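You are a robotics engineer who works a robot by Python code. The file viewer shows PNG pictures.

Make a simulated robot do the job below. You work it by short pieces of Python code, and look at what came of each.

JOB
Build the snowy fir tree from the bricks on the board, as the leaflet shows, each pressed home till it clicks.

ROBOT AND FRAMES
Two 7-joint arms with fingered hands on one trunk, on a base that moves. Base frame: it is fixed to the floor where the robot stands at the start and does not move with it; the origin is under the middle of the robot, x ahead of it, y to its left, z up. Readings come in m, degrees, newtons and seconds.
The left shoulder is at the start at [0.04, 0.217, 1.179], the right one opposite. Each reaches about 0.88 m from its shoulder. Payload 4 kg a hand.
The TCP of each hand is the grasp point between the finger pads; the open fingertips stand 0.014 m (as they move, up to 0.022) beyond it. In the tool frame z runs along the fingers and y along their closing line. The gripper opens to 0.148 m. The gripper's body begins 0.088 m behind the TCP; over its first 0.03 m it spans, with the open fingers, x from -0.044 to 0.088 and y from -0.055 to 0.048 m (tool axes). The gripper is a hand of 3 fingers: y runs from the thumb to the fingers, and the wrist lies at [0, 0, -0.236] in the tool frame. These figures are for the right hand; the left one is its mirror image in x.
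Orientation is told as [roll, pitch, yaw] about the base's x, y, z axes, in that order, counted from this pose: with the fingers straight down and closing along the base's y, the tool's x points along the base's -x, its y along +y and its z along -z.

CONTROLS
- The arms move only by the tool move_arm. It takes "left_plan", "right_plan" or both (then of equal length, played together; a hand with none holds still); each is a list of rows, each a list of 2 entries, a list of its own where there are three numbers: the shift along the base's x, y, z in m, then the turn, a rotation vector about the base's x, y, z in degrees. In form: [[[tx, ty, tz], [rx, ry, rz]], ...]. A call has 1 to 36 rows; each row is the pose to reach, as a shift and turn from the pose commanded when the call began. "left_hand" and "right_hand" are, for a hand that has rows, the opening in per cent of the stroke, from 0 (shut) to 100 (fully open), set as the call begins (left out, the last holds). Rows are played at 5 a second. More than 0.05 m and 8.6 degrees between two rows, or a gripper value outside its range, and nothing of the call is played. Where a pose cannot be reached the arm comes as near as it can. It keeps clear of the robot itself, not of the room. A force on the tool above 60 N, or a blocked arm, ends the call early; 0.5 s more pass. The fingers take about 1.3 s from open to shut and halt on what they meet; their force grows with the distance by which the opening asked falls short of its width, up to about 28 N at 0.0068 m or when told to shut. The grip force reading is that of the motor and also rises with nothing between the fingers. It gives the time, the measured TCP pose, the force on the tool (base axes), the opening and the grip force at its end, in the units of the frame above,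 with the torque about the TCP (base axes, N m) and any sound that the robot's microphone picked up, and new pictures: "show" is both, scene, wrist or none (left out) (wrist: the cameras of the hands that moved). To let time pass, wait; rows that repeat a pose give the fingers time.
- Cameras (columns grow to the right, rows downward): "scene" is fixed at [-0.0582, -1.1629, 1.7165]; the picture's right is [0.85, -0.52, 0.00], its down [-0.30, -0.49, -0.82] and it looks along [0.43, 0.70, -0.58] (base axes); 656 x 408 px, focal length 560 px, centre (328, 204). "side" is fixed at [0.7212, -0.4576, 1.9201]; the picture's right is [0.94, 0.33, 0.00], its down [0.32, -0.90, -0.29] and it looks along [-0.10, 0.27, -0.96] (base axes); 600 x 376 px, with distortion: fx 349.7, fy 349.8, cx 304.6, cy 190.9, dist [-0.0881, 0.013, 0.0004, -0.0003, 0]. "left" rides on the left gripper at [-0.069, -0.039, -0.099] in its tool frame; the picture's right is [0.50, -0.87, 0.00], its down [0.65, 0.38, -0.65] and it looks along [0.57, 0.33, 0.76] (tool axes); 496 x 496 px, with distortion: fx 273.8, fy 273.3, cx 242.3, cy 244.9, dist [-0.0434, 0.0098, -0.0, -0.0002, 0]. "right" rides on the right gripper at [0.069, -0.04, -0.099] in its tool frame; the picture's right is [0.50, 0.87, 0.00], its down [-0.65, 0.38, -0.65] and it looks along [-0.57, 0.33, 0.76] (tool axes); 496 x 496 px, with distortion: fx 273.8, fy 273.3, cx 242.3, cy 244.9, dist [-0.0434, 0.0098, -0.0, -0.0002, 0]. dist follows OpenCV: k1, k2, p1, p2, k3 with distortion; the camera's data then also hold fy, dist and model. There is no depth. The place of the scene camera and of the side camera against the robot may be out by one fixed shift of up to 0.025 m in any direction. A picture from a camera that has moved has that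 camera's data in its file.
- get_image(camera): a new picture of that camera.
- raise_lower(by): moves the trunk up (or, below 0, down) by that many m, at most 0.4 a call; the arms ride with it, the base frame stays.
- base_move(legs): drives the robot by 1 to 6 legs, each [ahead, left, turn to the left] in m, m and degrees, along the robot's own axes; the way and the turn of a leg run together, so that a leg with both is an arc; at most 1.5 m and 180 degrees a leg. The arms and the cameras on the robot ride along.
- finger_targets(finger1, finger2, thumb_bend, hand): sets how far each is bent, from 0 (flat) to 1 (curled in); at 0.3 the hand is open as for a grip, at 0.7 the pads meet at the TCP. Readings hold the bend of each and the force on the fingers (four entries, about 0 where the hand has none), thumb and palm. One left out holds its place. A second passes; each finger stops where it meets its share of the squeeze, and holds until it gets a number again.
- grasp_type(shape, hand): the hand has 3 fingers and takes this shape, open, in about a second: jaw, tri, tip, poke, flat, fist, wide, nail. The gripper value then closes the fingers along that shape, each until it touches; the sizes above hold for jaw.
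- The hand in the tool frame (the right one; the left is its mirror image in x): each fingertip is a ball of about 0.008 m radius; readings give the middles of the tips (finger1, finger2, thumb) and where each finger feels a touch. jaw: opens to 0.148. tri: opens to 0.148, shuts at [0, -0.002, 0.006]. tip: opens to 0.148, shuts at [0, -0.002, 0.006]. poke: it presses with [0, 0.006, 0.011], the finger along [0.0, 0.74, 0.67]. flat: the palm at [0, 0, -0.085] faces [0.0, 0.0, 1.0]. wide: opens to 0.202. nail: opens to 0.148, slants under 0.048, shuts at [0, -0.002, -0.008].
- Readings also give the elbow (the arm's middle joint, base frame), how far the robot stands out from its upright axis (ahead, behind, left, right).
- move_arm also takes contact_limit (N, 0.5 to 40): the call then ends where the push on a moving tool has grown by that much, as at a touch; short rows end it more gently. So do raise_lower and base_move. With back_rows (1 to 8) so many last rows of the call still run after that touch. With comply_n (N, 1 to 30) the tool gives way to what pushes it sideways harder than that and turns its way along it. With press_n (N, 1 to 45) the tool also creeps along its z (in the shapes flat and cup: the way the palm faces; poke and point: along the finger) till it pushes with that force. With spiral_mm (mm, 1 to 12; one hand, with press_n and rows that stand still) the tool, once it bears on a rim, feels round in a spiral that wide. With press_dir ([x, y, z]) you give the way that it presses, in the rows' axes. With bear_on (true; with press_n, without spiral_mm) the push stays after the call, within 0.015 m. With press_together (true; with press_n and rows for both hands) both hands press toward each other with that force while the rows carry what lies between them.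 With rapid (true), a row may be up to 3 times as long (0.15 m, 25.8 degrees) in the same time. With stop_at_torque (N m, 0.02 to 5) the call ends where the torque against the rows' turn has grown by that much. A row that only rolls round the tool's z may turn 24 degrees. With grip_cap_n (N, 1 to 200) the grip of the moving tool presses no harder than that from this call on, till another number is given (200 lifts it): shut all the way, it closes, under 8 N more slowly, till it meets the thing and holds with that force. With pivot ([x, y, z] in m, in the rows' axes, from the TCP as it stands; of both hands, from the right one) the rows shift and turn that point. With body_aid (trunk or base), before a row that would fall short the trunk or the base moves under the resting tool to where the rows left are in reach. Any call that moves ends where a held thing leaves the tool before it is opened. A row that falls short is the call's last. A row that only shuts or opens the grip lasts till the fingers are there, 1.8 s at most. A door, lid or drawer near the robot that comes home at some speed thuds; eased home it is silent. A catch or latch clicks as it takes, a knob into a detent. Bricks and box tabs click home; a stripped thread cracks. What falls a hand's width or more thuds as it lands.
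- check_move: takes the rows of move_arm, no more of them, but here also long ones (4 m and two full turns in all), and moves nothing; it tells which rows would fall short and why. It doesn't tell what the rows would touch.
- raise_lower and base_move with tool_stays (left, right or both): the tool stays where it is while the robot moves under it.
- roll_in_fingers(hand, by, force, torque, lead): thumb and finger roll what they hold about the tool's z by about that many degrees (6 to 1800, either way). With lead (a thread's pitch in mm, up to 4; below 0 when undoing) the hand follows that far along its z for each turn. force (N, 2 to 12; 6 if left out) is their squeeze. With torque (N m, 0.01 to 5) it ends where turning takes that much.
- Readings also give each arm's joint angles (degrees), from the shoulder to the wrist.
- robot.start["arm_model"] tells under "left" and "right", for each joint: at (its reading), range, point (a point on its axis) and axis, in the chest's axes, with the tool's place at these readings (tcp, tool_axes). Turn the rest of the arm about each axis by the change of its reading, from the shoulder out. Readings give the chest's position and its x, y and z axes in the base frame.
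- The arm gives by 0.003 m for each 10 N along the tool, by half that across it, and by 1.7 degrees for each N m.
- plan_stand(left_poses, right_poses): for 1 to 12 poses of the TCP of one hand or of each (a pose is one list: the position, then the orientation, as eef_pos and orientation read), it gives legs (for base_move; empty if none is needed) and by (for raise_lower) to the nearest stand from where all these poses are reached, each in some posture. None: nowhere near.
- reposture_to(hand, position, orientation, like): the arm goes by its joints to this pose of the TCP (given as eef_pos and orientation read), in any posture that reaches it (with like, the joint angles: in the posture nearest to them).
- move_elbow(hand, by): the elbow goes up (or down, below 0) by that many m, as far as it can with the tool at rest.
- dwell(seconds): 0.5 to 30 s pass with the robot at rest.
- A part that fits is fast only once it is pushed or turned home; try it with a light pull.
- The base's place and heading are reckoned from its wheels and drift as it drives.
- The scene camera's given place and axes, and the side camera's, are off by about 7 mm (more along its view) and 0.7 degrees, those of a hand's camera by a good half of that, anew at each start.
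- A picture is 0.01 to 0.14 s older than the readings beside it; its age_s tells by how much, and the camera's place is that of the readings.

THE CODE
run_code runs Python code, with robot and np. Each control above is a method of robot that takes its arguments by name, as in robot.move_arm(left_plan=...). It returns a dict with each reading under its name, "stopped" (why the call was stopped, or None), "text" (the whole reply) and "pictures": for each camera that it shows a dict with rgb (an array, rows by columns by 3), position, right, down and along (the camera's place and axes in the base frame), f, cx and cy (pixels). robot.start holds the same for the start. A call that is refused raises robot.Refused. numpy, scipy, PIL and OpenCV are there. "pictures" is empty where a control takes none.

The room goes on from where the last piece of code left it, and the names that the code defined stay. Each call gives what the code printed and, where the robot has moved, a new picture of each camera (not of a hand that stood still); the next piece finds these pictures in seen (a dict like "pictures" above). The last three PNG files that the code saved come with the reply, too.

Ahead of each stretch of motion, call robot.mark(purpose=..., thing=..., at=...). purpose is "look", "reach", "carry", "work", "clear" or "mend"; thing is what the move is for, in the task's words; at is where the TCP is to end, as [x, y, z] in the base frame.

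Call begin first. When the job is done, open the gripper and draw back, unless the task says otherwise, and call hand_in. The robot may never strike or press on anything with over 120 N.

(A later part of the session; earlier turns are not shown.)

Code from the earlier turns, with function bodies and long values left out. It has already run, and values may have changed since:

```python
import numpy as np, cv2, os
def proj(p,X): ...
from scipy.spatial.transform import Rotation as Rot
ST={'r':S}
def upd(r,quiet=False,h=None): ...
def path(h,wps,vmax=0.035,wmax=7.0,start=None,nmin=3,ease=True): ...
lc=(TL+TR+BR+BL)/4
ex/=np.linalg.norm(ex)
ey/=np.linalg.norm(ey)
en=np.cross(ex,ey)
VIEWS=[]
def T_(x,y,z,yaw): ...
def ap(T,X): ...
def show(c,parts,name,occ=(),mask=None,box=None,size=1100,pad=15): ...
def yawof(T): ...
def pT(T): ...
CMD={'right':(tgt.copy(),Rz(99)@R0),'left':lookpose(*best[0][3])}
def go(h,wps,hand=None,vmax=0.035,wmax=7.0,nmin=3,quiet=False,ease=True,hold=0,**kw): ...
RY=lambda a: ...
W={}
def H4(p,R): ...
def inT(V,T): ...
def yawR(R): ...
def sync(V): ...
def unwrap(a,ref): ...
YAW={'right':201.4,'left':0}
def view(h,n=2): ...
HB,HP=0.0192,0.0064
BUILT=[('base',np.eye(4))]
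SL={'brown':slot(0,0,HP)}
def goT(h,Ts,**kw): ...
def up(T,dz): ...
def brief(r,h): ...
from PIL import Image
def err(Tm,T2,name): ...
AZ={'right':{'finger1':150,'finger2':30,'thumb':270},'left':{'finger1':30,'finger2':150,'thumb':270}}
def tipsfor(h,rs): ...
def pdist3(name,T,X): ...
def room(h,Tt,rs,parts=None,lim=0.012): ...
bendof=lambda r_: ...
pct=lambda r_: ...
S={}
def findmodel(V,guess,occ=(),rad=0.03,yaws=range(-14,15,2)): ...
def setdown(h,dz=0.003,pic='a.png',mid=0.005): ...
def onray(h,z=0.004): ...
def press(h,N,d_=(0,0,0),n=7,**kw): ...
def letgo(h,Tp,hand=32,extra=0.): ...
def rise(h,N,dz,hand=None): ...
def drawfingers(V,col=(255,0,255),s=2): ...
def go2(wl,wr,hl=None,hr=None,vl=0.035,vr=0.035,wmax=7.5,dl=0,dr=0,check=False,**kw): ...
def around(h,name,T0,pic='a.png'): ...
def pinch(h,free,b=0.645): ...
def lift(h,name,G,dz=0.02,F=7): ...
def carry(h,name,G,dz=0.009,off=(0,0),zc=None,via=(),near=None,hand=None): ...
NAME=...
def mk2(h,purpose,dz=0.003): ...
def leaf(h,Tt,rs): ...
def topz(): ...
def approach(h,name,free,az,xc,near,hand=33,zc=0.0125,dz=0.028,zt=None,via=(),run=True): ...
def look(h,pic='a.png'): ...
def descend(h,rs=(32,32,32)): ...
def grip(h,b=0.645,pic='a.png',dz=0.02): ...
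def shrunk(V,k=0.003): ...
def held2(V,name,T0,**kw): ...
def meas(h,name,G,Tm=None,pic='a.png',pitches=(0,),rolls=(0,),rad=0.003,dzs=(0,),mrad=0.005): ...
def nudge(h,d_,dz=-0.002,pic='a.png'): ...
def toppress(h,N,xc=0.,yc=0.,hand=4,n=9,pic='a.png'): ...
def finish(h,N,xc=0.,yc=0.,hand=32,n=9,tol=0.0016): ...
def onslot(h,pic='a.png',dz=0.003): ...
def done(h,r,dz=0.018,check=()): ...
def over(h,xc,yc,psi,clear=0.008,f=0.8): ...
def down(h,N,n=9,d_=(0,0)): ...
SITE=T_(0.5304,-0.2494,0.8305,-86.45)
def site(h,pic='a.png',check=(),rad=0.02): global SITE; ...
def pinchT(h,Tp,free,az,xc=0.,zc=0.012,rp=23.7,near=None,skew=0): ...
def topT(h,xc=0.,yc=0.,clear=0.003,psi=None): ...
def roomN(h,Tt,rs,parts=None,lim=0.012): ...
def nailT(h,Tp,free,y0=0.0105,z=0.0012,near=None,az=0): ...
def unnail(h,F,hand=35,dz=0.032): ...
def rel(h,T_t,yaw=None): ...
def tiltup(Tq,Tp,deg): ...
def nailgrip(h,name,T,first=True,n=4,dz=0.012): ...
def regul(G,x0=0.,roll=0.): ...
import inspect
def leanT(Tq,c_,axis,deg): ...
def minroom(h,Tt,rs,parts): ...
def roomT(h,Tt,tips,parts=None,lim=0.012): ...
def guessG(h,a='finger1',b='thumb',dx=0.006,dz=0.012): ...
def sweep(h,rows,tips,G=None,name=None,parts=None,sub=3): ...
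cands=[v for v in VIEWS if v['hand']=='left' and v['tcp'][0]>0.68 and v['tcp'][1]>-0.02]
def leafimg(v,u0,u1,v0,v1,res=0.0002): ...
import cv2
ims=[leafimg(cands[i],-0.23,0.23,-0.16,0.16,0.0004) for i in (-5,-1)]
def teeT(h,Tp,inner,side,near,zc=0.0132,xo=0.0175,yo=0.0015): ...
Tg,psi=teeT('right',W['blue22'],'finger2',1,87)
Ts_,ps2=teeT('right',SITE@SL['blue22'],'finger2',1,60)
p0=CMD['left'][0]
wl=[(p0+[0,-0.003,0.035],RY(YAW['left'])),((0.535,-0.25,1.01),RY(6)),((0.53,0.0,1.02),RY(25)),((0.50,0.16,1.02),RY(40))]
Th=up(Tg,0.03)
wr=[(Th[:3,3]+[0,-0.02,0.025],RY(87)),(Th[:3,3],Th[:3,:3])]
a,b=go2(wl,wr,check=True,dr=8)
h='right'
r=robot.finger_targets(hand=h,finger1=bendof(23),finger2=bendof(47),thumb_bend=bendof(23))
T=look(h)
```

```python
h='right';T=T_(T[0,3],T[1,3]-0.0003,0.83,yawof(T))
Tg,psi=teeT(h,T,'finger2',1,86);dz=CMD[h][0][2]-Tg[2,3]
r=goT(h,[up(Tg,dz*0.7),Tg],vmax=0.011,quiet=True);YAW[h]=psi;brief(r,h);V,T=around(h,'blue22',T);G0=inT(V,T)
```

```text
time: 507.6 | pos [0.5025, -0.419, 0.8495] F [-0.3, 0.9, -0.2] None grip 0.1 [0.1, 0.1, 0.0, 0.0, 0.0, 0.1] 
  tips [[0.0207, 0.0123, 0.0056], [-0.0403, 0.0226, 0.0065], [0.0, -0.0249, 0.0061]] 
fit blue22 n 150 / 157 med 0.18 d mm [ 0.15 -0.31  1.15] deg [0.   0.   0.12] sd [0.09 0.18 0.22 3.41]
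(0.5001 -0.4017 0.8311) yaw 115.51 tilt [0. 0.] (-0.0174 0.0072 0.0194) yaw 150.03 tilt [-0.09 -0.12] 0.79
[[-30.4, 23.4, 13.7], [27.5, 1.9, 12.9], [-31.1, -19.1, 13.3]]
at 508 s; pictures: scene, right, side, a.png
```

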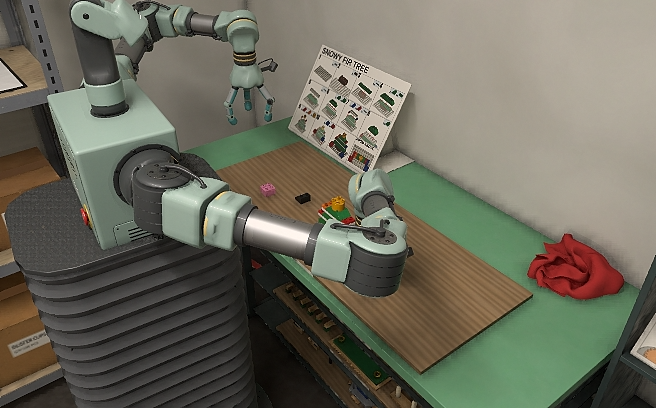

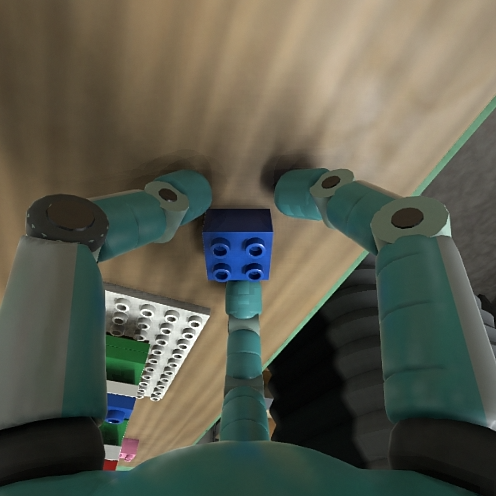

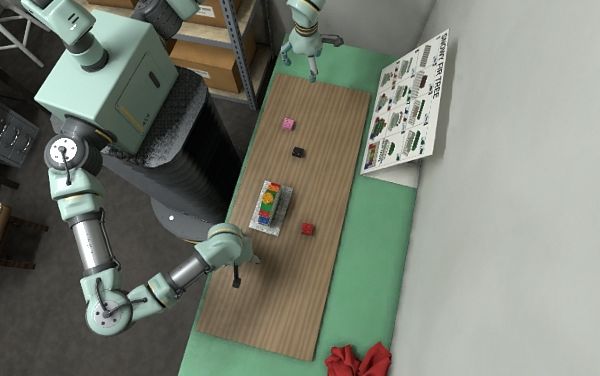

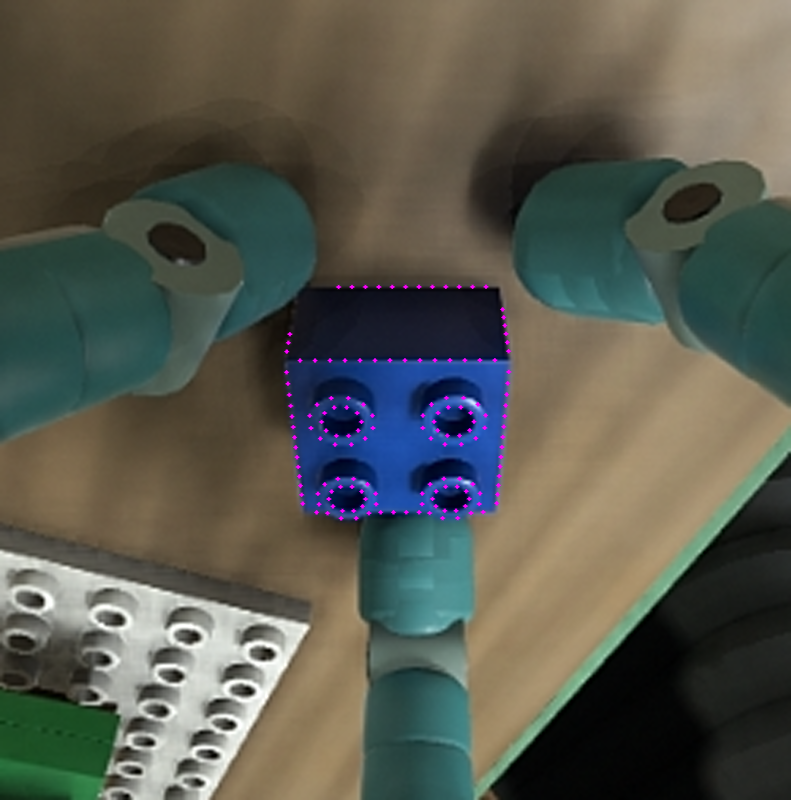

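```python
h='right'
r=robot.finger_targets(hand=h,finger1=bendof(11.3),finger2=bendof(35),thumb_bend=bendof(11.3));upd(r,True);brief(r,h);print(r[h+'_bend'])
V=view(h);sync(V);T,G=held2(V,'blue22',V['Tt']@G0,rad=0.005,dzs=(0,-0.002),yaws=(-8,-4,0,4,8))
show(V,[('blue22',T)],'a.png',mask=V['mask'],pad=80,size=800)
```

```text
time: 508.7 | pos [0.5025, -0.4191, 0.8495] F [-0.7, -0.2, -0.5] [0.26, 0.06, 0.03] grip 6.6 [2.4, 6.7, 0.0, 0.0, 4.3, 0.1] 
  tips [[0.0094, 0.0035, 0.0065], [-0.0322, 0.0188, 0.0058], [-0.0002, -0.0108, 0.0065]] [[0.0037, 0.0067, 0.0054], [-0.0283, 0.0165, 0.006], [-0.0048, -0.0079, 0.0063]]
[0.69, 0.54, 0.68]
[np.float64(0.78), np.float64(0.78)]
blue22 (0.4995 -0.4026 0.8313) yaw 114.49 tilt [ 0.17 -0.47] | in tool (-0.0166 0.0076 0.0193) yaw 151.06 tilt [ 0.36 -0.33]
tips on part [[-24.6, 9.0, 12.9], [19.2, 2.2, 13.3], [-23.1, -8.2, 13.0]]
at 509 s; pictures: scene, right, side, a.png
```

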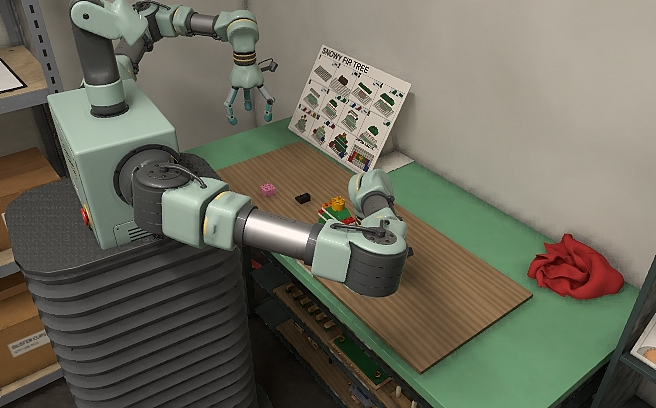

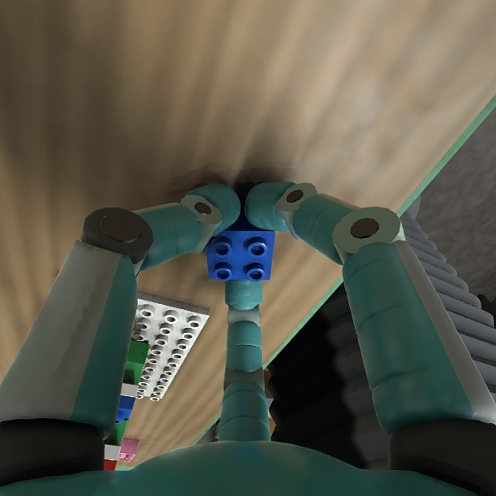

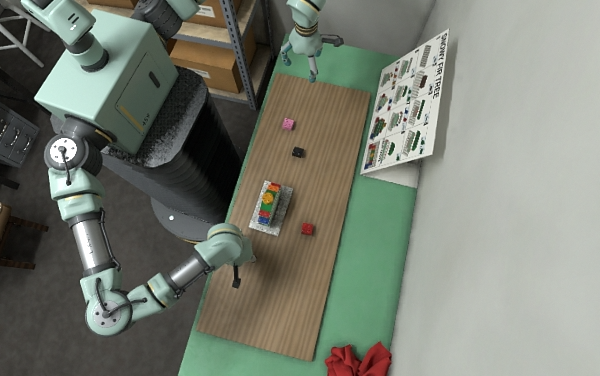

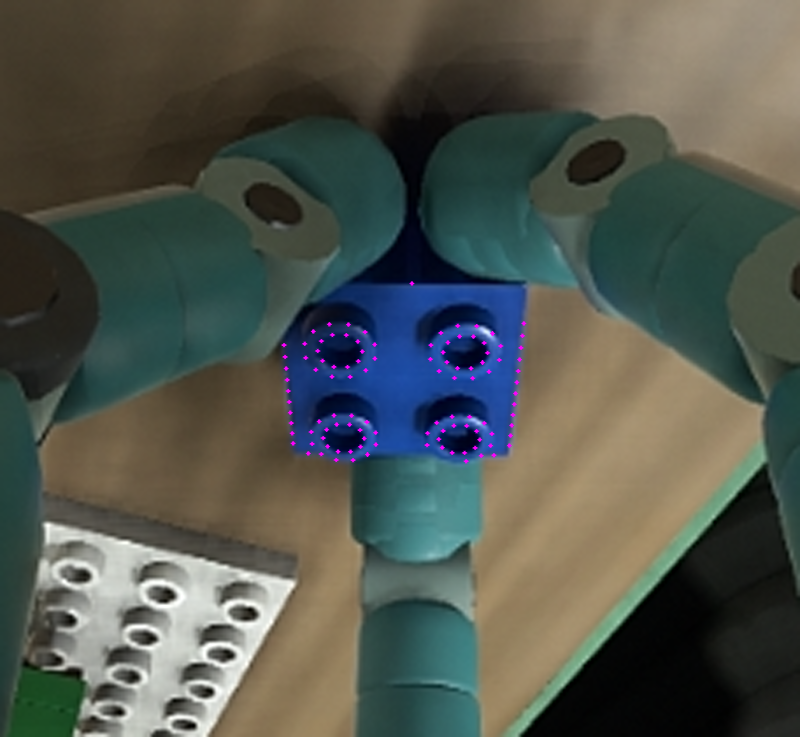

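```python
h='right'
Tt=SITE@T_(0.002,-0.007,0.011,0)@SL['blue22']@np.linalg.inv(G);pe=Tt[:3,3];p0,Ra=CMD[h];y1=unwrap(yawR(Tt[:3,:3]),YAW[h]);print(pT(Tt),y1)
wps=[(p0+[0,0,0.016],Ra),(np.r_[0.65*p0[:2]+0.35*pe[:2]+[-0.008,0],pe[2]+0.008],RY(y1+10)),(pe+[-0.005,-0.012,0.004],RY(y1)),(pe,Tt[:3,:3])]
rows=path(h,wps,0.02,6.0,start=CMD[h]);t=robot.check_move(right_plan=rows)['text'];print(len(rows),t.split('\n')[0]);assert 'every row is in reach' in t
sw=sweep(h,rows,np.array(ST['r'][h+'_fingertips']),G,'blue22');print(sw)
assert min(o[1] for o in sw)>=8 and min(o[3] for o in sw)>=5
robot.mark(purpose='carry',thing=NAME['blue22'],at=[float(x) for x in pe])
r=go(h,wps,vmax=0.02,wmax=6,quiet=True);YAW[h]=y1;brief(r,h)
s=meas(h,'blue22',G,mrad=0.006)
```

```text
(0.4964 -0.3371 0.8673) yaw -116.32 tilt [ 0.13 -0.47] 63.67686004370704
8 every row is in reach
[(0, 40, 'base', 49, 'base', 240), (1, 43, 'base', 48, 'base', 244), (2, 38, 'base', 38, 'base', 251), (3, 28, 'base', 26, 'base', 258), (4, 20, 'base', 15, 'base', 261), (5, 18, 'base', 12, 'base', 262), (6, 14, 'base', 9, 'base', 257), (7, 13, 'base', 7, 'base', 254)]
time: 511.1 | pos [0.4945, -0.3344, 0.8661] F [0.0, 0.2, -0.4] None grip 7.4 [2.8, 7.2, 0.0, 0.0, 4.5, 0.1] 
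  tips [[0.0088, 0.0029, 0.0054], [-0.0319, 0.0173, 0.0063], [-0.0004, -0.0117, 0.0041]] [[0.0043, 0.0068, 0.0062], [-0.0265, 0.0158, 0.0068], [-0.0048, -0.0086, 0.0049]]
fit base n 916 / 1068 med 0.26 d mm [-0.86 -1.09  1.09] deg [0.03 0.23 0.09] sd [0.05 0.09 0.08 0.87 0.82 0.53]
model (0.5329 -0.2505 0.8316) yaw -87.30 tilt [ 0.23 -0.03]
[np.float64(0.74)]
blue22 (0.4967 -0.3176 0.8493) yaw 94.36 tilt [-4.13  0.52] | in tool (-0.0161 0.0058 0.0181) yaw 149.50 tilt [1.54 3.43]
tips on part [[-23.0, 9.3, 13.2], [19.4, 1.2, 12.1], [-22.5, -8.0, 13.4]]
off slot (-0.0012 0.0074 0.0112) yaw 1.66 tilt [0.76 4.33]
at 511 s; pictures: scene, right, side, a.png
```

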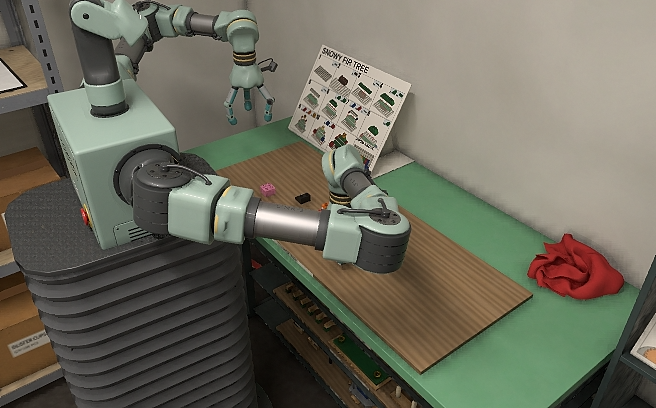

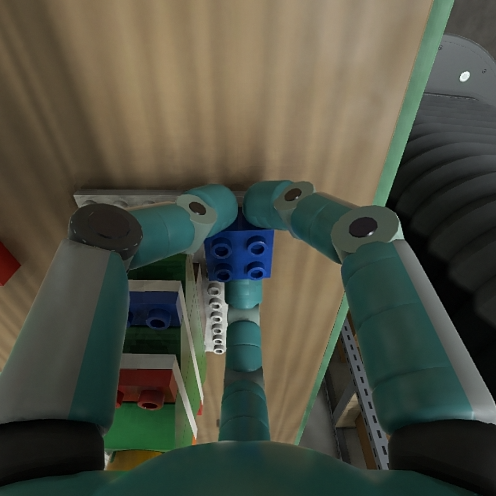

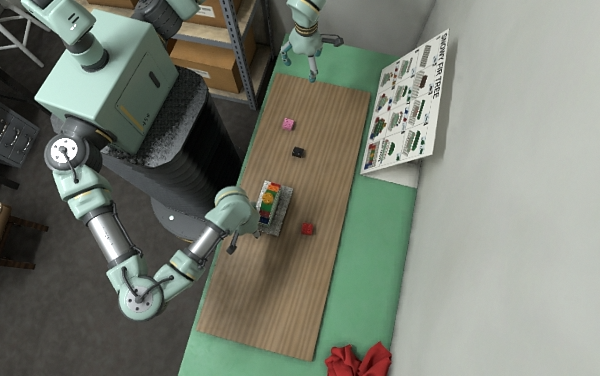

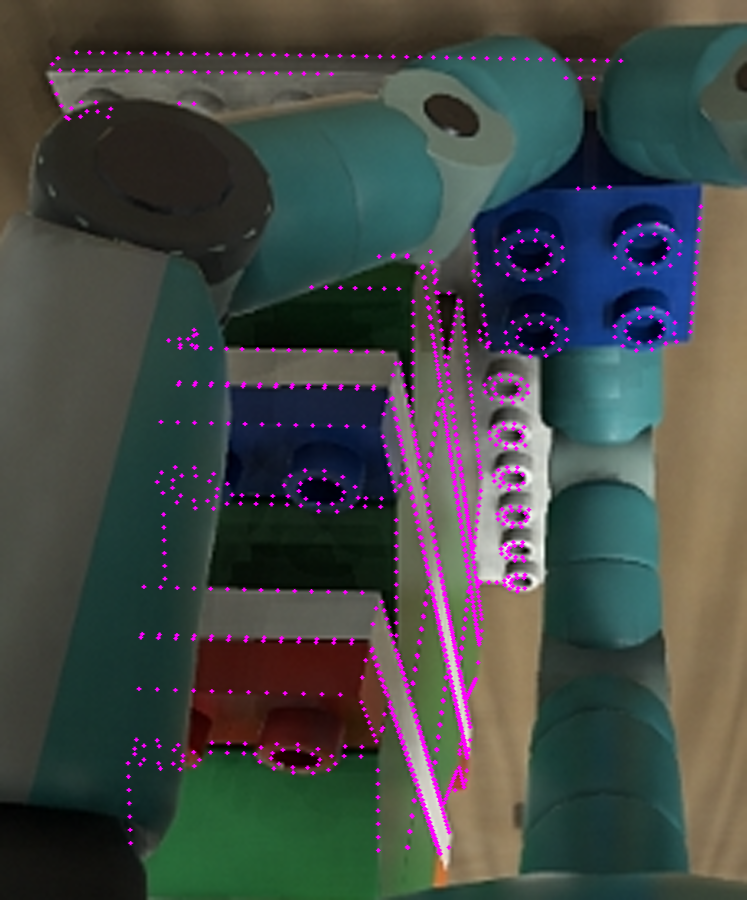

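```python
h='right';s=S[h];Ts=s['Tm']@SL['blue22']@H4(np.zeros(3),Rot.from_rotvec([-np.radians(2.3),0,0]).as_matrix());iG=np.linalg.inv(s['G'])
print(pT(np.linalg.inv(s['Tm']@SL['blue22'])@Ts))
Tb=up(Ts,0.0025)@iG;Tm_=up(Ts@T_(0,0.0008,0,0),0.0075)@iG
print(roomT(h,Tb,np.array(ST['r'][h+'_fingertips']),parts=[(n,s['Tm']@t) for n,t in BUILT],lim=0.007))
mk2(h,'carry');r=goT(h,[Tm_,Tb],vmax=0.003,quiet=True);brief(r,h)
s=meas(h,'blue22',s['G'],Tm=s['Tm'],rad=0.002,mrad=0.003)
```

```text
(0.0000 0.0000 0.0000) yaw 0.00 tilt [-0.   2.3]
[('finger1', 'base', 5.6), ('finger2', 'base', 3.0), ('finger2', 'g28', 6.5), ('finger2', 'g24', 6.1), ('finger2', 'slopeB', 6.0), ('finger2', 'w28', 6.0), ('finger2', 'g22', 6.8), ('finger2', 'slopeD', 5.5), ('finger2', 'w26', 5.6), ('finger2', 'slopeC', 5.6), ('finger2', 'red12b', 5.7), ('thumb', 'base', 6.1)]
time: 512.7 | pos [0.5015, -0.3324, 0.8585] F [-0.9, -0.4, 2.7] None grip 7.9 [2.9, 7.7, 0.0, 0.1, 4.7, 0.0] 
  tips [[0.0088, 0.0029, 0.0054], [-0.0329, 0.0191, 0.0053], [-0.0004, -0.0117, 0.0041]] [[0.0046, 0.0062, 0.006], [-0.0265, 0.0157, 0.0055], [-0.0052, -0.009, 0.0053]]
fit base n 669 / 819 med 0.27 d mm [-0.19  2.51 -0.95] deg [0.27 0.01 0.27] sd [0.06 0.21 0.13 2.44 0.84 1.03]
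model (0.5316 -0.2501 0.8306) yaw -87.02 tilt [ 0.24 -0.3 ]
[np.float64(0.74)]
blue22 (0.5032 -0.3159 0.8399) yaw 92.68 tilt [-1.25 -0.34] | in tool (-0.0162 0.0061 0.0181) yaw 149.22 tilt [1.41 2.69]
tips on part [[-23.1, 9.3, 13.2], [21.0, 1.9, 13.0], [-22.7, -7.9, 13.5]]
off slot (-0.0002 -0.0003 0.0030) yaw -0.29 tilt [0.04 1.49]
at 513 s; pictures: scene, right, side, a.png
```

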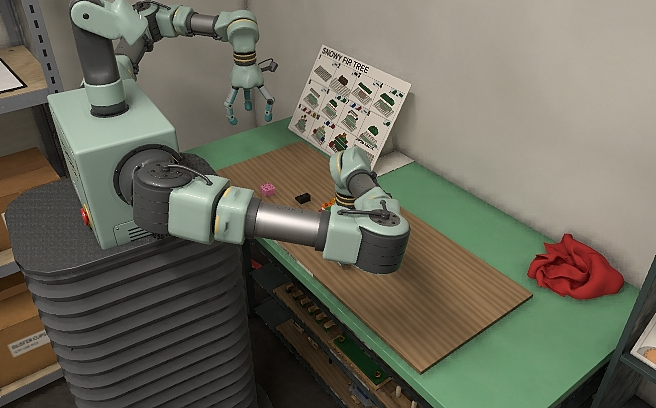

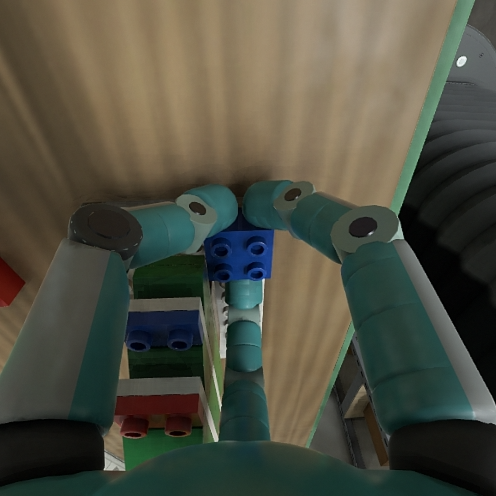

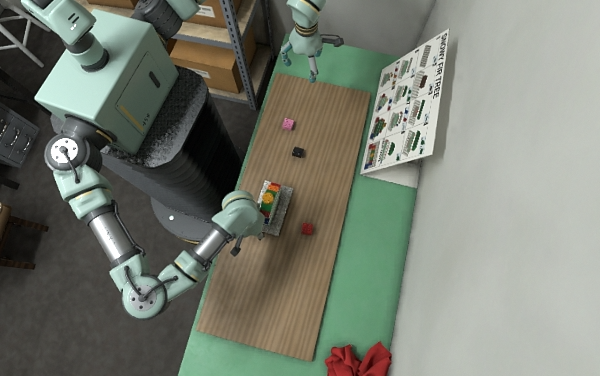

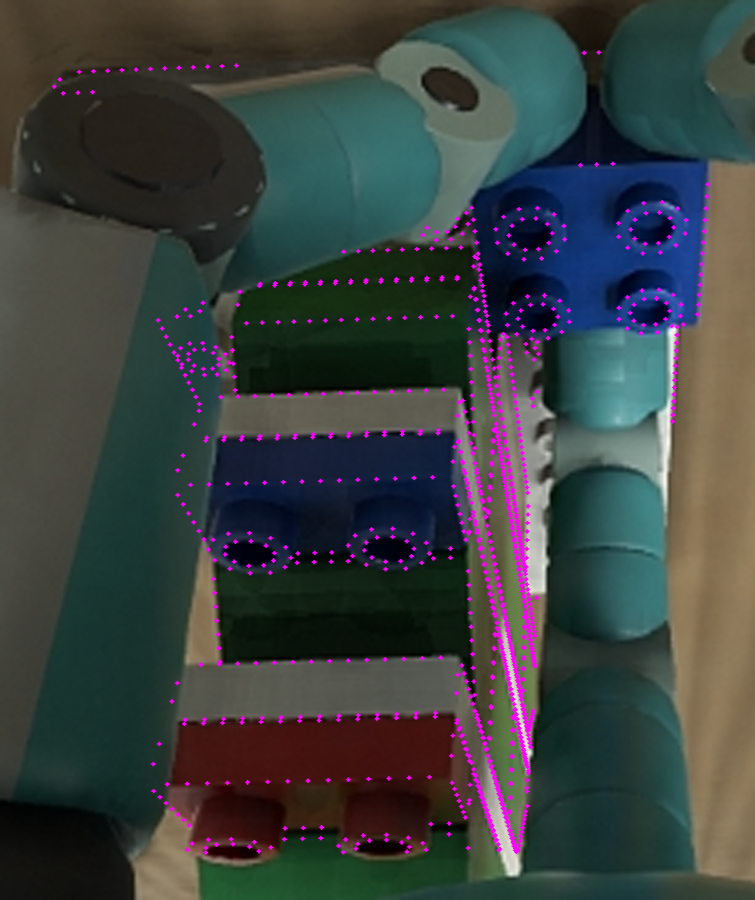

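```python
h='right';s=S[h];Ts=s['Tm']@SL['blue22']
Tp=H4(ap(Ts,np.array([[-0.0025,0.003,HB+0.004+0.003+0.014+0.008]]))[0],RY(60.8))
robot.mark(purpose='work',thing=NAME['blue22'],at=[float(x) for x in Tp[:3,3]-[0,0,0.011]])
r=robot.finger_targets(hand=h,finger1=bendof(21),finger2=bendof(47),thumb_bend=bendof(21));upd(r,True);brief(r,h)
s=onslot(h)
bp=[(n,s['Tm']@t) for n,t in BUILT]
for rs in((21,47,21),(15,28,15),(10,10,10)): print(rs,minroom(h,Tp,rs,bp),minroom(h,up(Tp,-0.012),rs,bp))
p0,Ra=CMD[h];wps=[(np.r_[p0[:2]+[-0.001,0],p0[2]+0.85*(Tp[2,3]-p0[2])],Ra),(Tp[:3,3],Tp[:3,:3])]
rows=path(h,wps,0.012,8,start=CMD[h]);print(sweep(h,rows,tipsfor(h,(21,47,21)),parts=bp+[('blue22',s['T'])]))
```

```text
time: 514.0 | pos [0.5011, -0.3339, 0.8561] F [-0.9, -0.7, 0.2] [-0.38, -0.04, 0.69] grip 0.0 [0.1, 0.0, 0.0, 0.0, 0.1, 0.1] 
  tips [[0.0192, 0.01, 0.0064], [-0.0396, 0.0232, 0.0067], [0.0002, -0.0213, 0.0059]] 
fit base n 813 / 958 med 0.26 d mm [ 0.37 -1.36  0.25] deg [-0.27 -0.08 -0.16] sd [0.05 0.1  0.09 1.17 0.65 0.67]
model (0.5326 -0.2498 0.8309) yaw -87.18 tilt [ 0.15 -0.03]
[np.float64(0.74)]
blue22 (0.5039 -0.3149 0.8400) yaw 92.82 tilt [-0.85 -0.3 ] | in tool (-0.0169 0.0063 0.0169) yaw 148.98 tilt [1.2  2.25]
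tips on part [[-29.0, 21.3, 11.4], [28.2, 2.3, 10.4], [-28.9, -15.3, 10.2]]
off slot (0.0005 -0.0001 0.0027) yaw -0.00 tilt [-0.23  1.01]
(21, 47, 21) {'finger2': ('g22', 7.2), 'thumb': ('w28', 5.1)} {'finger1': ('base', 18.8), 'finger2': ('w28', 7.1), 'thumb': ('slopeB', 5.1)}
(15, 28, 15) {'finger2': ('slopeD', 7.7), 'thumb': ('w28', 3.7)} {'finger1': ('base', 18.2), 'finger2': ('g24', 7.6), 'thumb': ('slopeB', 3.7)}
(10, 10, 10) {'finger2': ('slopeD', 8.2), 'thumb': ('w28', 3.3)} {'finger1': ('base', 18.2), 'finger2': ('slopeB', 8.1), 'thumb': ('slopeB', 3.3)}
[(0, 3, 'base', 1000, '', 240), (1, 3, 'blue22', 1000, '', 242), (2, 3, 'blue22', 1000, '', 247), (3, 6, 'blue22', 1000, '', 252), (4, 7, 'g22', 1000, '', 255), (5, 5, 'w28', 1000, '', 255)]
at 514 s; pictures: scene, right, side, a.png
```

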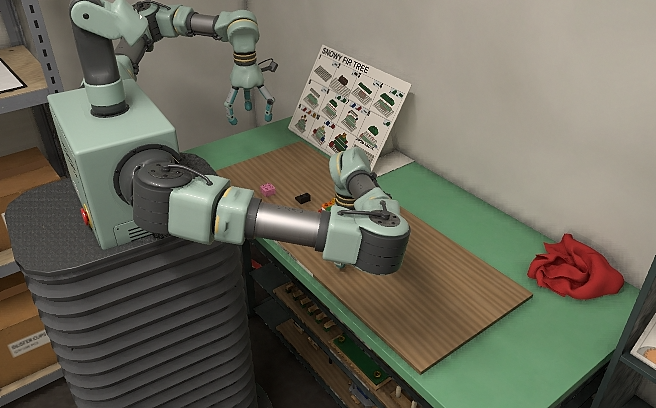

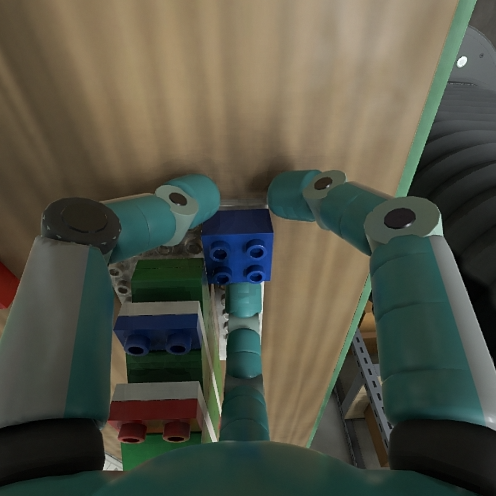

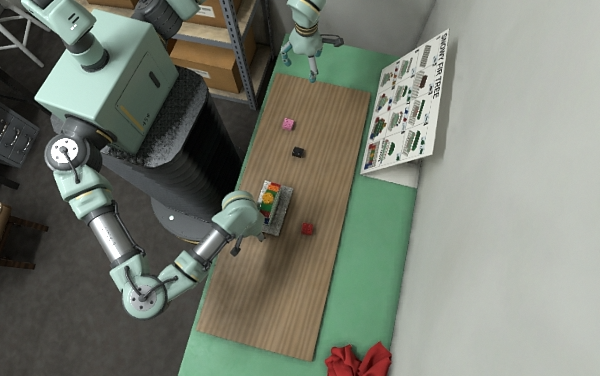

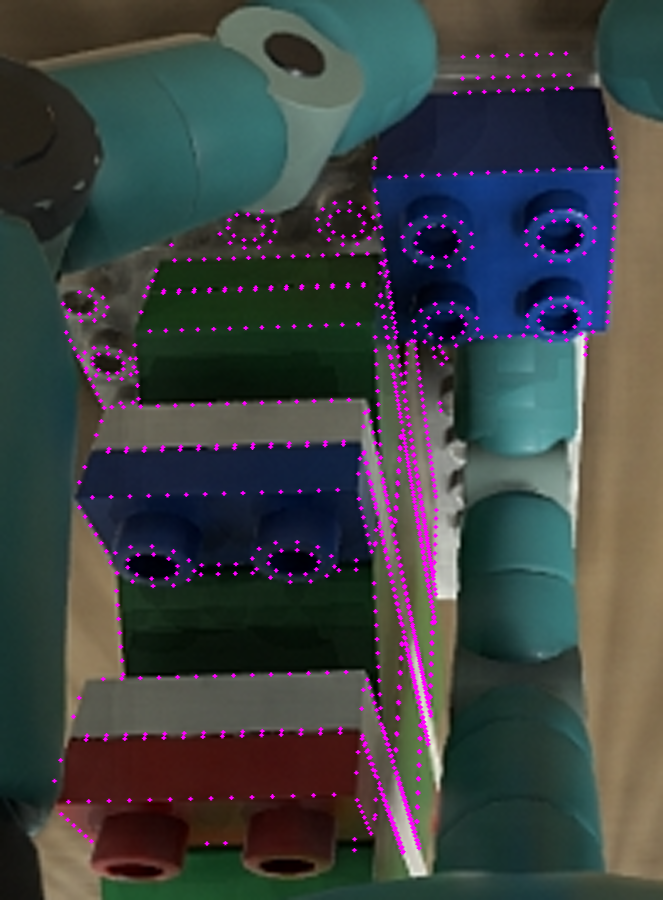

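```python
h='right';Ts=s['Tm']@SL['blue22']
Tp=H4(ap(Ts,np.array([[-0.003,0.0035,HB+0.004+0.003+0.014+0.008]]))[0],RY(59.5))
for rs in((21,47,21),(10,10,10)): print(rs,minroom(h,Tp,rs,bp))
p0,Ra=CMD[h];wps=[(np.r_[p0[:2]+[-0.001,0],p0[2]+0.85*(Tp[2,3]-p0[2])],Ra),(Tp[:3,3],Tp[:3,:3])]
r=go(h,wps,vmax=0.012,wmax=8,quiet=True);YAW[h]=59.5;brief(r,h)
assert max(r[h+'_finger forces'])<0.8
r=robot.finger_targets(finger1=0.685,finger2=0.685,thumb_bend=0.685,hand=h);upd(r,True);brief(r,h)
s=onslot(h)
tq=ap(np.linalg.inv(s['Tm']@SL['blue22'])@s['V']['Tt'],np.array(ST['r'][h+'_fingertips']));print((tq*1e3).round(1))
```

```text
(21, 47, 21) {'finger2': ('g22', 5.6), 'thumb': ('w28', 5.4)}
(10, 10, 10) {'finger2': ('slopeC', 6.7), 'thumb': ('w28', 3.4)}
time: 515.6 | pos [0.4994, -0.3197, 0.8857] F [-0.2, -0.7, -0.5] None grip 0.2 [0.0, 0.0, 0.0, 0.0, 0.1, 0.0] 
  tips [[0.0192, 0.01, 0.0064], [-0.0396, 0.0232, 0.0054], [0.0002, -0.0213, 0.0059]] 
time: 516.7 | pos [0.4991, -0.3195, 0.886] F [0.6, 0.4, -0.5] [0.08, 0.08, 0.09] grip 0.0 [0.0, 0.0, 0.1, 0.0, 0.0, 0.0] 
  tips [[0.0094, 0.0066, 0.006], [-0.0139, 0.0082, 0.0072], [0.0003, -0.012, 0.0056]] 
fit base n 789 / 864 med 0.25 d mm [ 0.03 -0.74  0.8 ] deg [-0.14 -0.09  0.08] sd [0.07 0.06 0.11 1.19 0.72 0.83]
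model (0.5326 -0.2506 0.8317) yaw -87.11 tilt [0.06 0.11]
[np.float64(0.47)]
blue22 (0.5040 -0.3157 0.8406) yaw 93.13 tilt [-1.15  0.5 ] | in tool (-0.0045 -0.0012 0.0459) yaw 146.77 tilt [0.22 1.33]
tips on part [[-7.7, 13.3, 40.2], [12.7, 1.9, 38.9], [-10.3, -7.2, 40.1]]
off slot (0.0004 -0.0001 0.0024) yaw 0.24 tilt [0.45 1.19]
[[-7.  14.  42.3]
 [13.4  2.7 41.1]
 [-9.5 -6.6 42.7]]
at 517 s; pictures: scene, right, side, a.png
```

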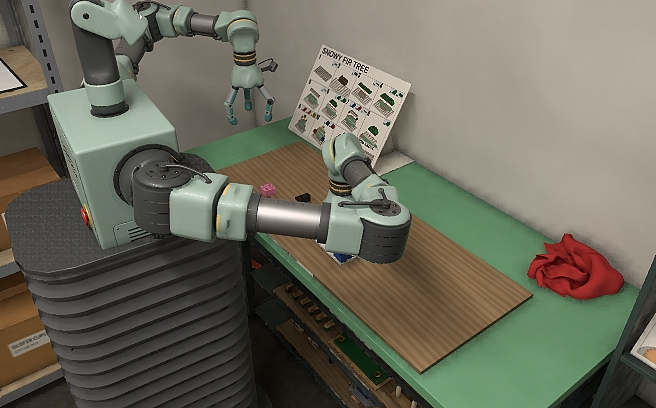

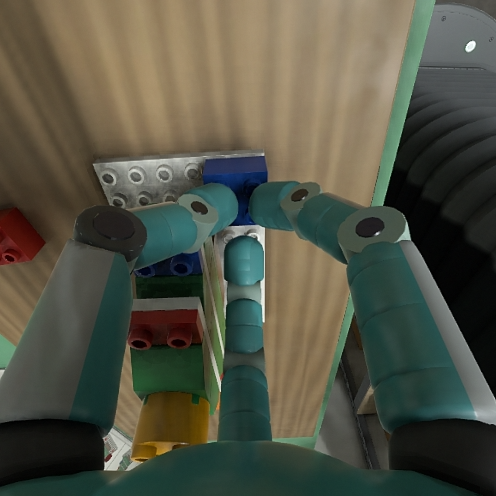

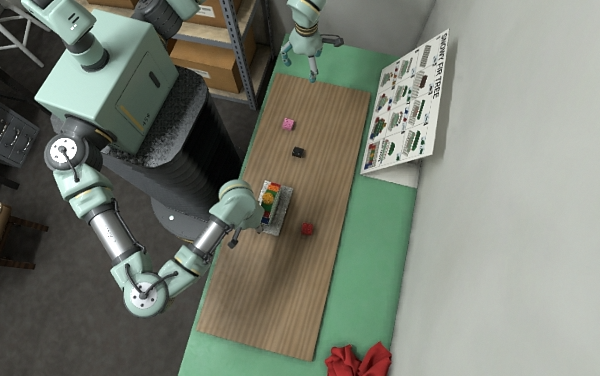

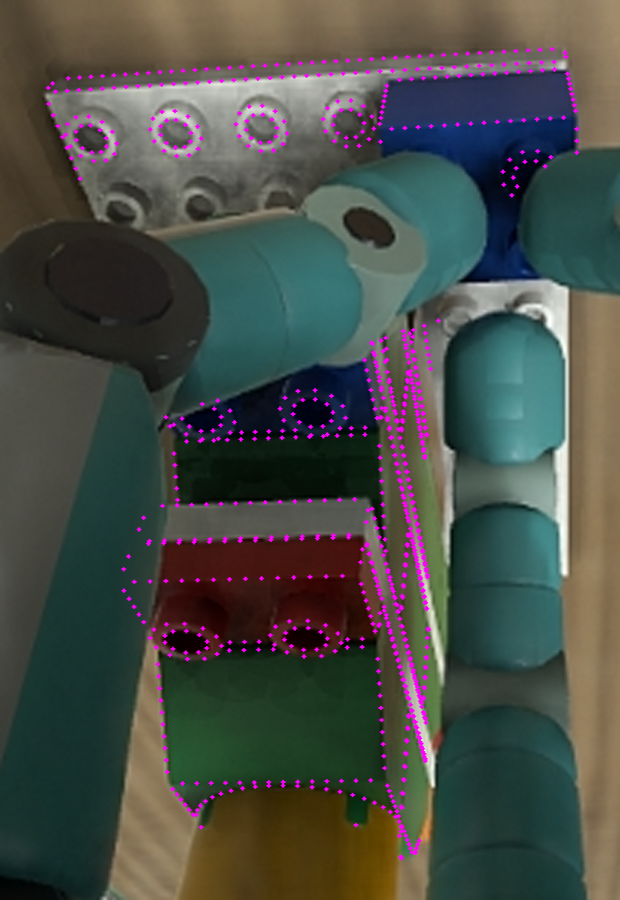

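```python
h='right'
r=down(h,18,n=9,d_=(-0.0005,-0.001))
s=onslot(h,dz=0.0)
```

```text
time: 519.1 | heard: click | pos [0.5022, -0.317, 0.8773] F [-0.1, -0.1, 18.2] [-0.65, -0.66, 15.24] grip 9.3 [9.4, 2.3, 0.0, 0.0, 7.1, 0.0] 
  tips [[0.0102, 0.0052, 0.0058], [-0.0048, 0.012, 0.0054], [0.0003, -0.012, 0.0056]] [[0.0086, 0.0044, 0.0156], [-0.0057, 0.0069, 0.0158], [0.0014, -0.0124, 0.0154]]
fit base n 1164 / 1445 med 0.27 d mm [-0.24 -0.82  1.34] deg [-0.1  -0.02 -0.06] sd [0.04 0.05 0.06 0.76 0.56 0.47]
model (0.5322 -0.2497 0.8330) yaw -87.16 tilt [0.04 0.21]
[np.float64(0.48)]
blue22 (0.5036 -0.3146 0.8388) yaw 92.55 tilt [ 0.02 -0.24] | in tool (-0.0024 0.0009 0.0401) yaw 147.35 tilt [ 0.13 -0.46]
tips on part [[-8.1, 10.6, 34.3], [8.2, 8.3, 34.6], [-9.0, -9.2, 34.6]]
off slot (0.0006 -0.0003 -0.0009) yaw -0.28 tilt [-0.44  0.05]
at 519 s; pictures: scene, right, side, a.png
```

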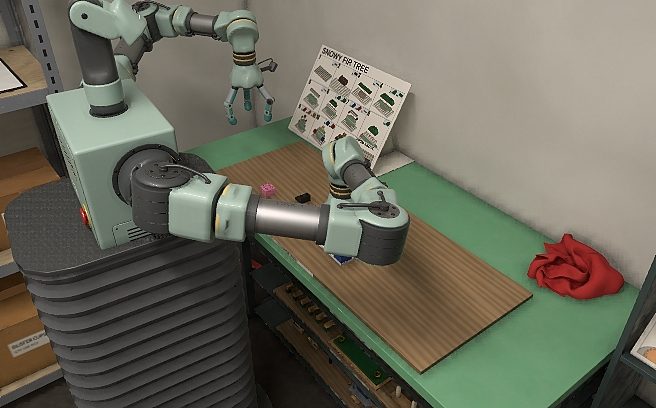

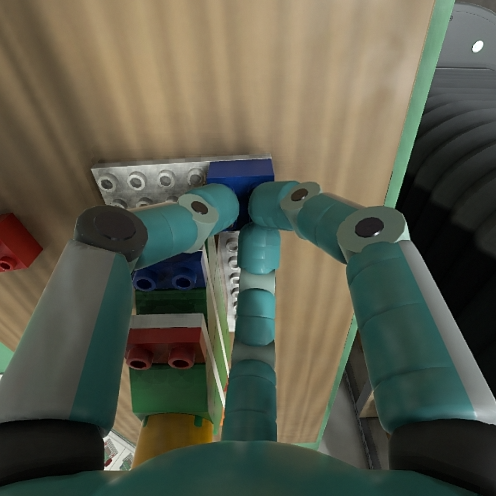

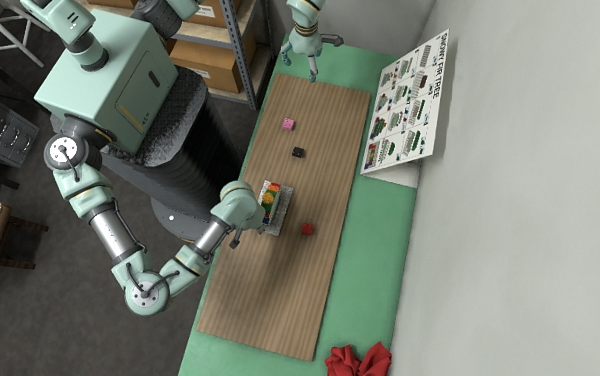

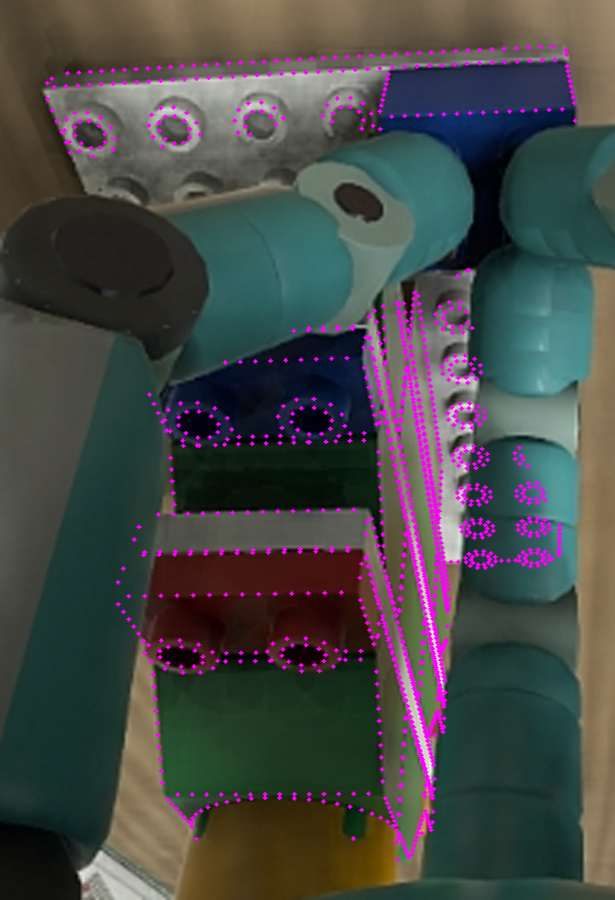

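```python
h='right'
ok=done(h,r,dz=0.016)
YAW[h]=unwrap(yawR(CMD[h][1]),YAW[h]);print(YAW)
```

```text
time: 520.2 | stopped in row 4 (right hand): the held thing left the tool; the commanded pose is now the measured one | pos [0.5009, -0.3201, 0.8813] F [0.2, 0.3, -0.2] None grip 0.1 [0.1, 0.0, 0.1, 0.0, 0.0, 0.0] 
  tips [[0.0098, 0.0068, 0.0057], [-0.0098, 0.0068, 0.0054], [0.0003, -0.012, 0.0056]] 
fit base n 1079 / 1188 med 0.25 d mm [-0.37 -0.31  1.02] deg [-0.04  0.1   0.32] sd [0.05 0.05 0.08 0.99 0.62 0.54]
model (0.5334 -0.2507 0.8315) yaw -87.06 tilt [0.1  0.04]
score 0.70
blue22 dz mm -0.12 score 0.54
{'right': np.float64(59.872498907360566), 'left': 40}
at 520 s; pictures: scene, right, side, a.png
```

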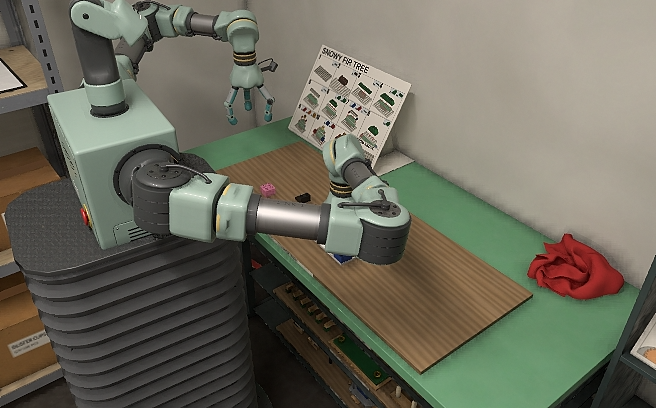

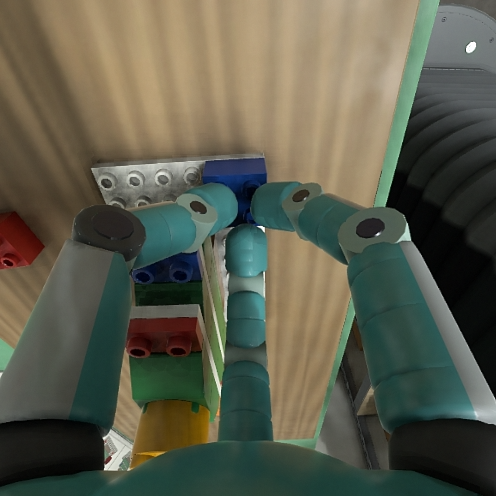

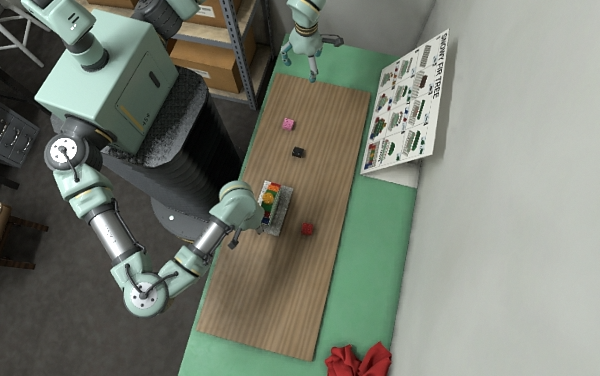

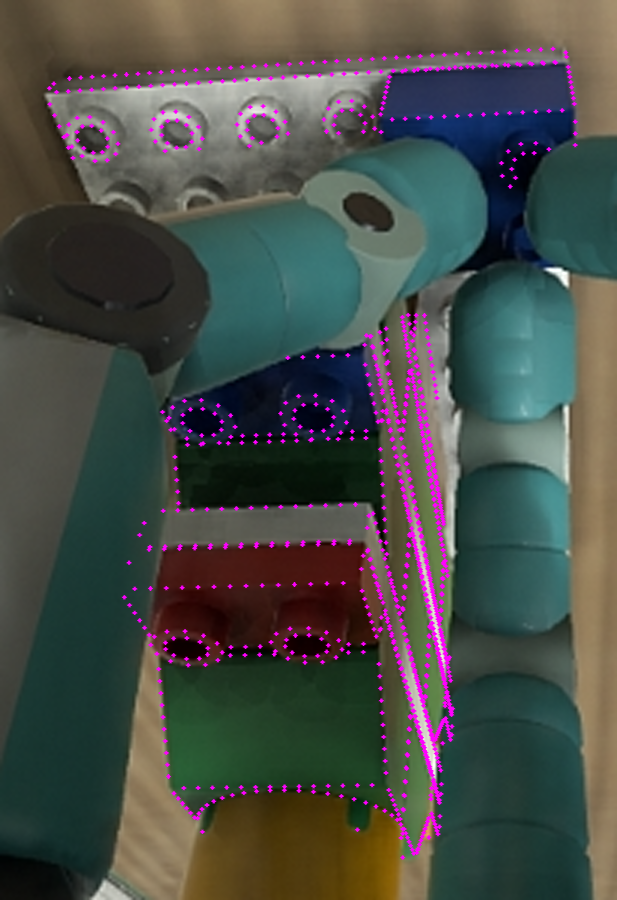

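```python
h='right'
W['red22']=T_(W['red22'][0,3],W['red22'][1,3],0.8303,yawof(W['red22'])-90);SL['red22']=T_(-0.064,-0.032,HP,0);print(pT(W['red22']))
Tg,psi=teeT(h,W['red22'],'thumb',-1,10);Th=up(Tg,0.03);p0,Ra=CMD[h]
wps=[(p0+[-0.002,-0.008,0.014],Ra),((0.515,-0.375,0.915),RY(56)),((0.60,-0.375,0.915),RY(36)),(Th[:3,3]+[-0.002,-0.02,0.016],RY(13)),(Th[:3,3],Th[:3,:3])]
rows=path(h,wps,0.03,7.0,start=CMD[h]);t=robot.check_move(right_plan=rows)['text'];print(len(rows),psi,t.split('\n')[0]);assert 'every row is in reach' in t
sw=sweep(h,rows,np.array(ST['r'][h+'_fingertips']));print([o[:3] for o in sw])
```

```text
(0.6609 -0.2782 0.8303) yaw -79.86 tilt [ 0. -0.]
13 10.14113233145207 every row is in reach
[(0, 6, 'w28'), (1, 11, 'slopeD'), (2, 13, 'red12b'), (3, 23, 'red12b'), (4, 31, 'red12b'), (5, 37, 'red12b'), (6, 53, 'blue12'), (7, 55, 'blue12'), (8, 41, 'red12b'), (9, 37, 'red22'), (10, 30, 'red22'), (11, 18, 'red22'), (12, 13, 'red22')]
at 520 s; pictures: scene, side
```

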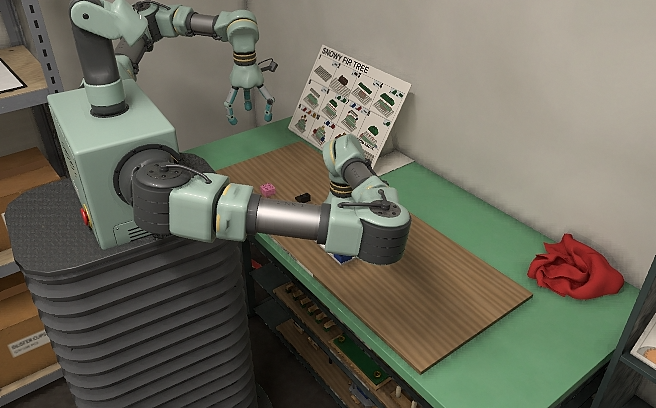

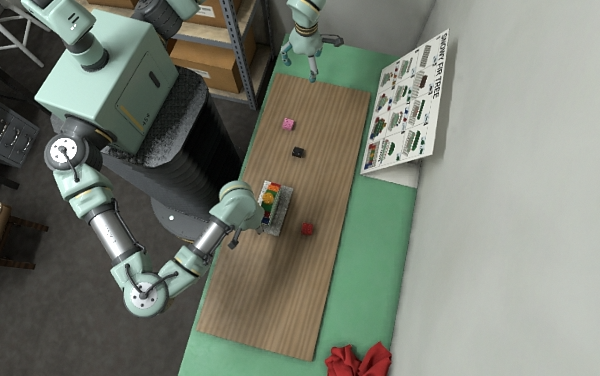

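```python
h='right'
robot.mark(purpose='reach',thing=NAME['red22'],at=[float(x) for x in Tg[:3,3]])
r=go(h,wps,vmax=0.03,quiet=True);YAW[h]=psi;brief(r,h)
r=robot.finger_targets(hand=h,finger1=bendof(23),finger2=bendof(23),thumb_bend=bendof(47));upd(r,True);brief(r,h)
S['rightg']=dict(name='red22',free='thumb');T=look(h)
```

```text
time: 523.4 | pos [0.6544, -0.2598, 0.8762] F [-0.1, -0.5, -0.6] None grip 0.1 [0.0, 0.0, 0.0, 0.0, 0.1, 0.0] 
  tips [[0.0098, 0.0068, 0.0057], [-0.0097, 0.0052, 0.0055], [0.0003, -0.012, 0.0056]] 
time: 524.4 | pos [0.6544, -0.2597, 0.8764] F [0.4, 0.1, -0.2] [-0.21, -0.16, -0.03] grip 0.0 [0.0, 0.0, 0.1, 0.1, 0.0, 0.1] 
  tips [[0.021, 0.0112, 0.0056], [-0.0208, 0.0114, 0.0058], [0.0001, -0.047, 0.0055]] 
fit red22 n 187 / 196 med 0.23 d mm [-0.16 -0.22  0.  ] deg [0.   0.   0.03] sd [0.04 0.04 3.14]
fit red22 n 188 / 196 med 0.17 d mm [-0.26 -0.    1.11] deg [ 0.    0.   -0.27] sd [0.11 0.06 0.23 2.7 ]
(0.6615 -0.2789 0.8314) yaw -80.10 tilt [0. 0.] (-0.0042 -0.0196 0.0464) yaw -89.92 tilt [ 0.17 -0.32] score 0.78
at 524 s; pictures: scene, right, side, a.png
```

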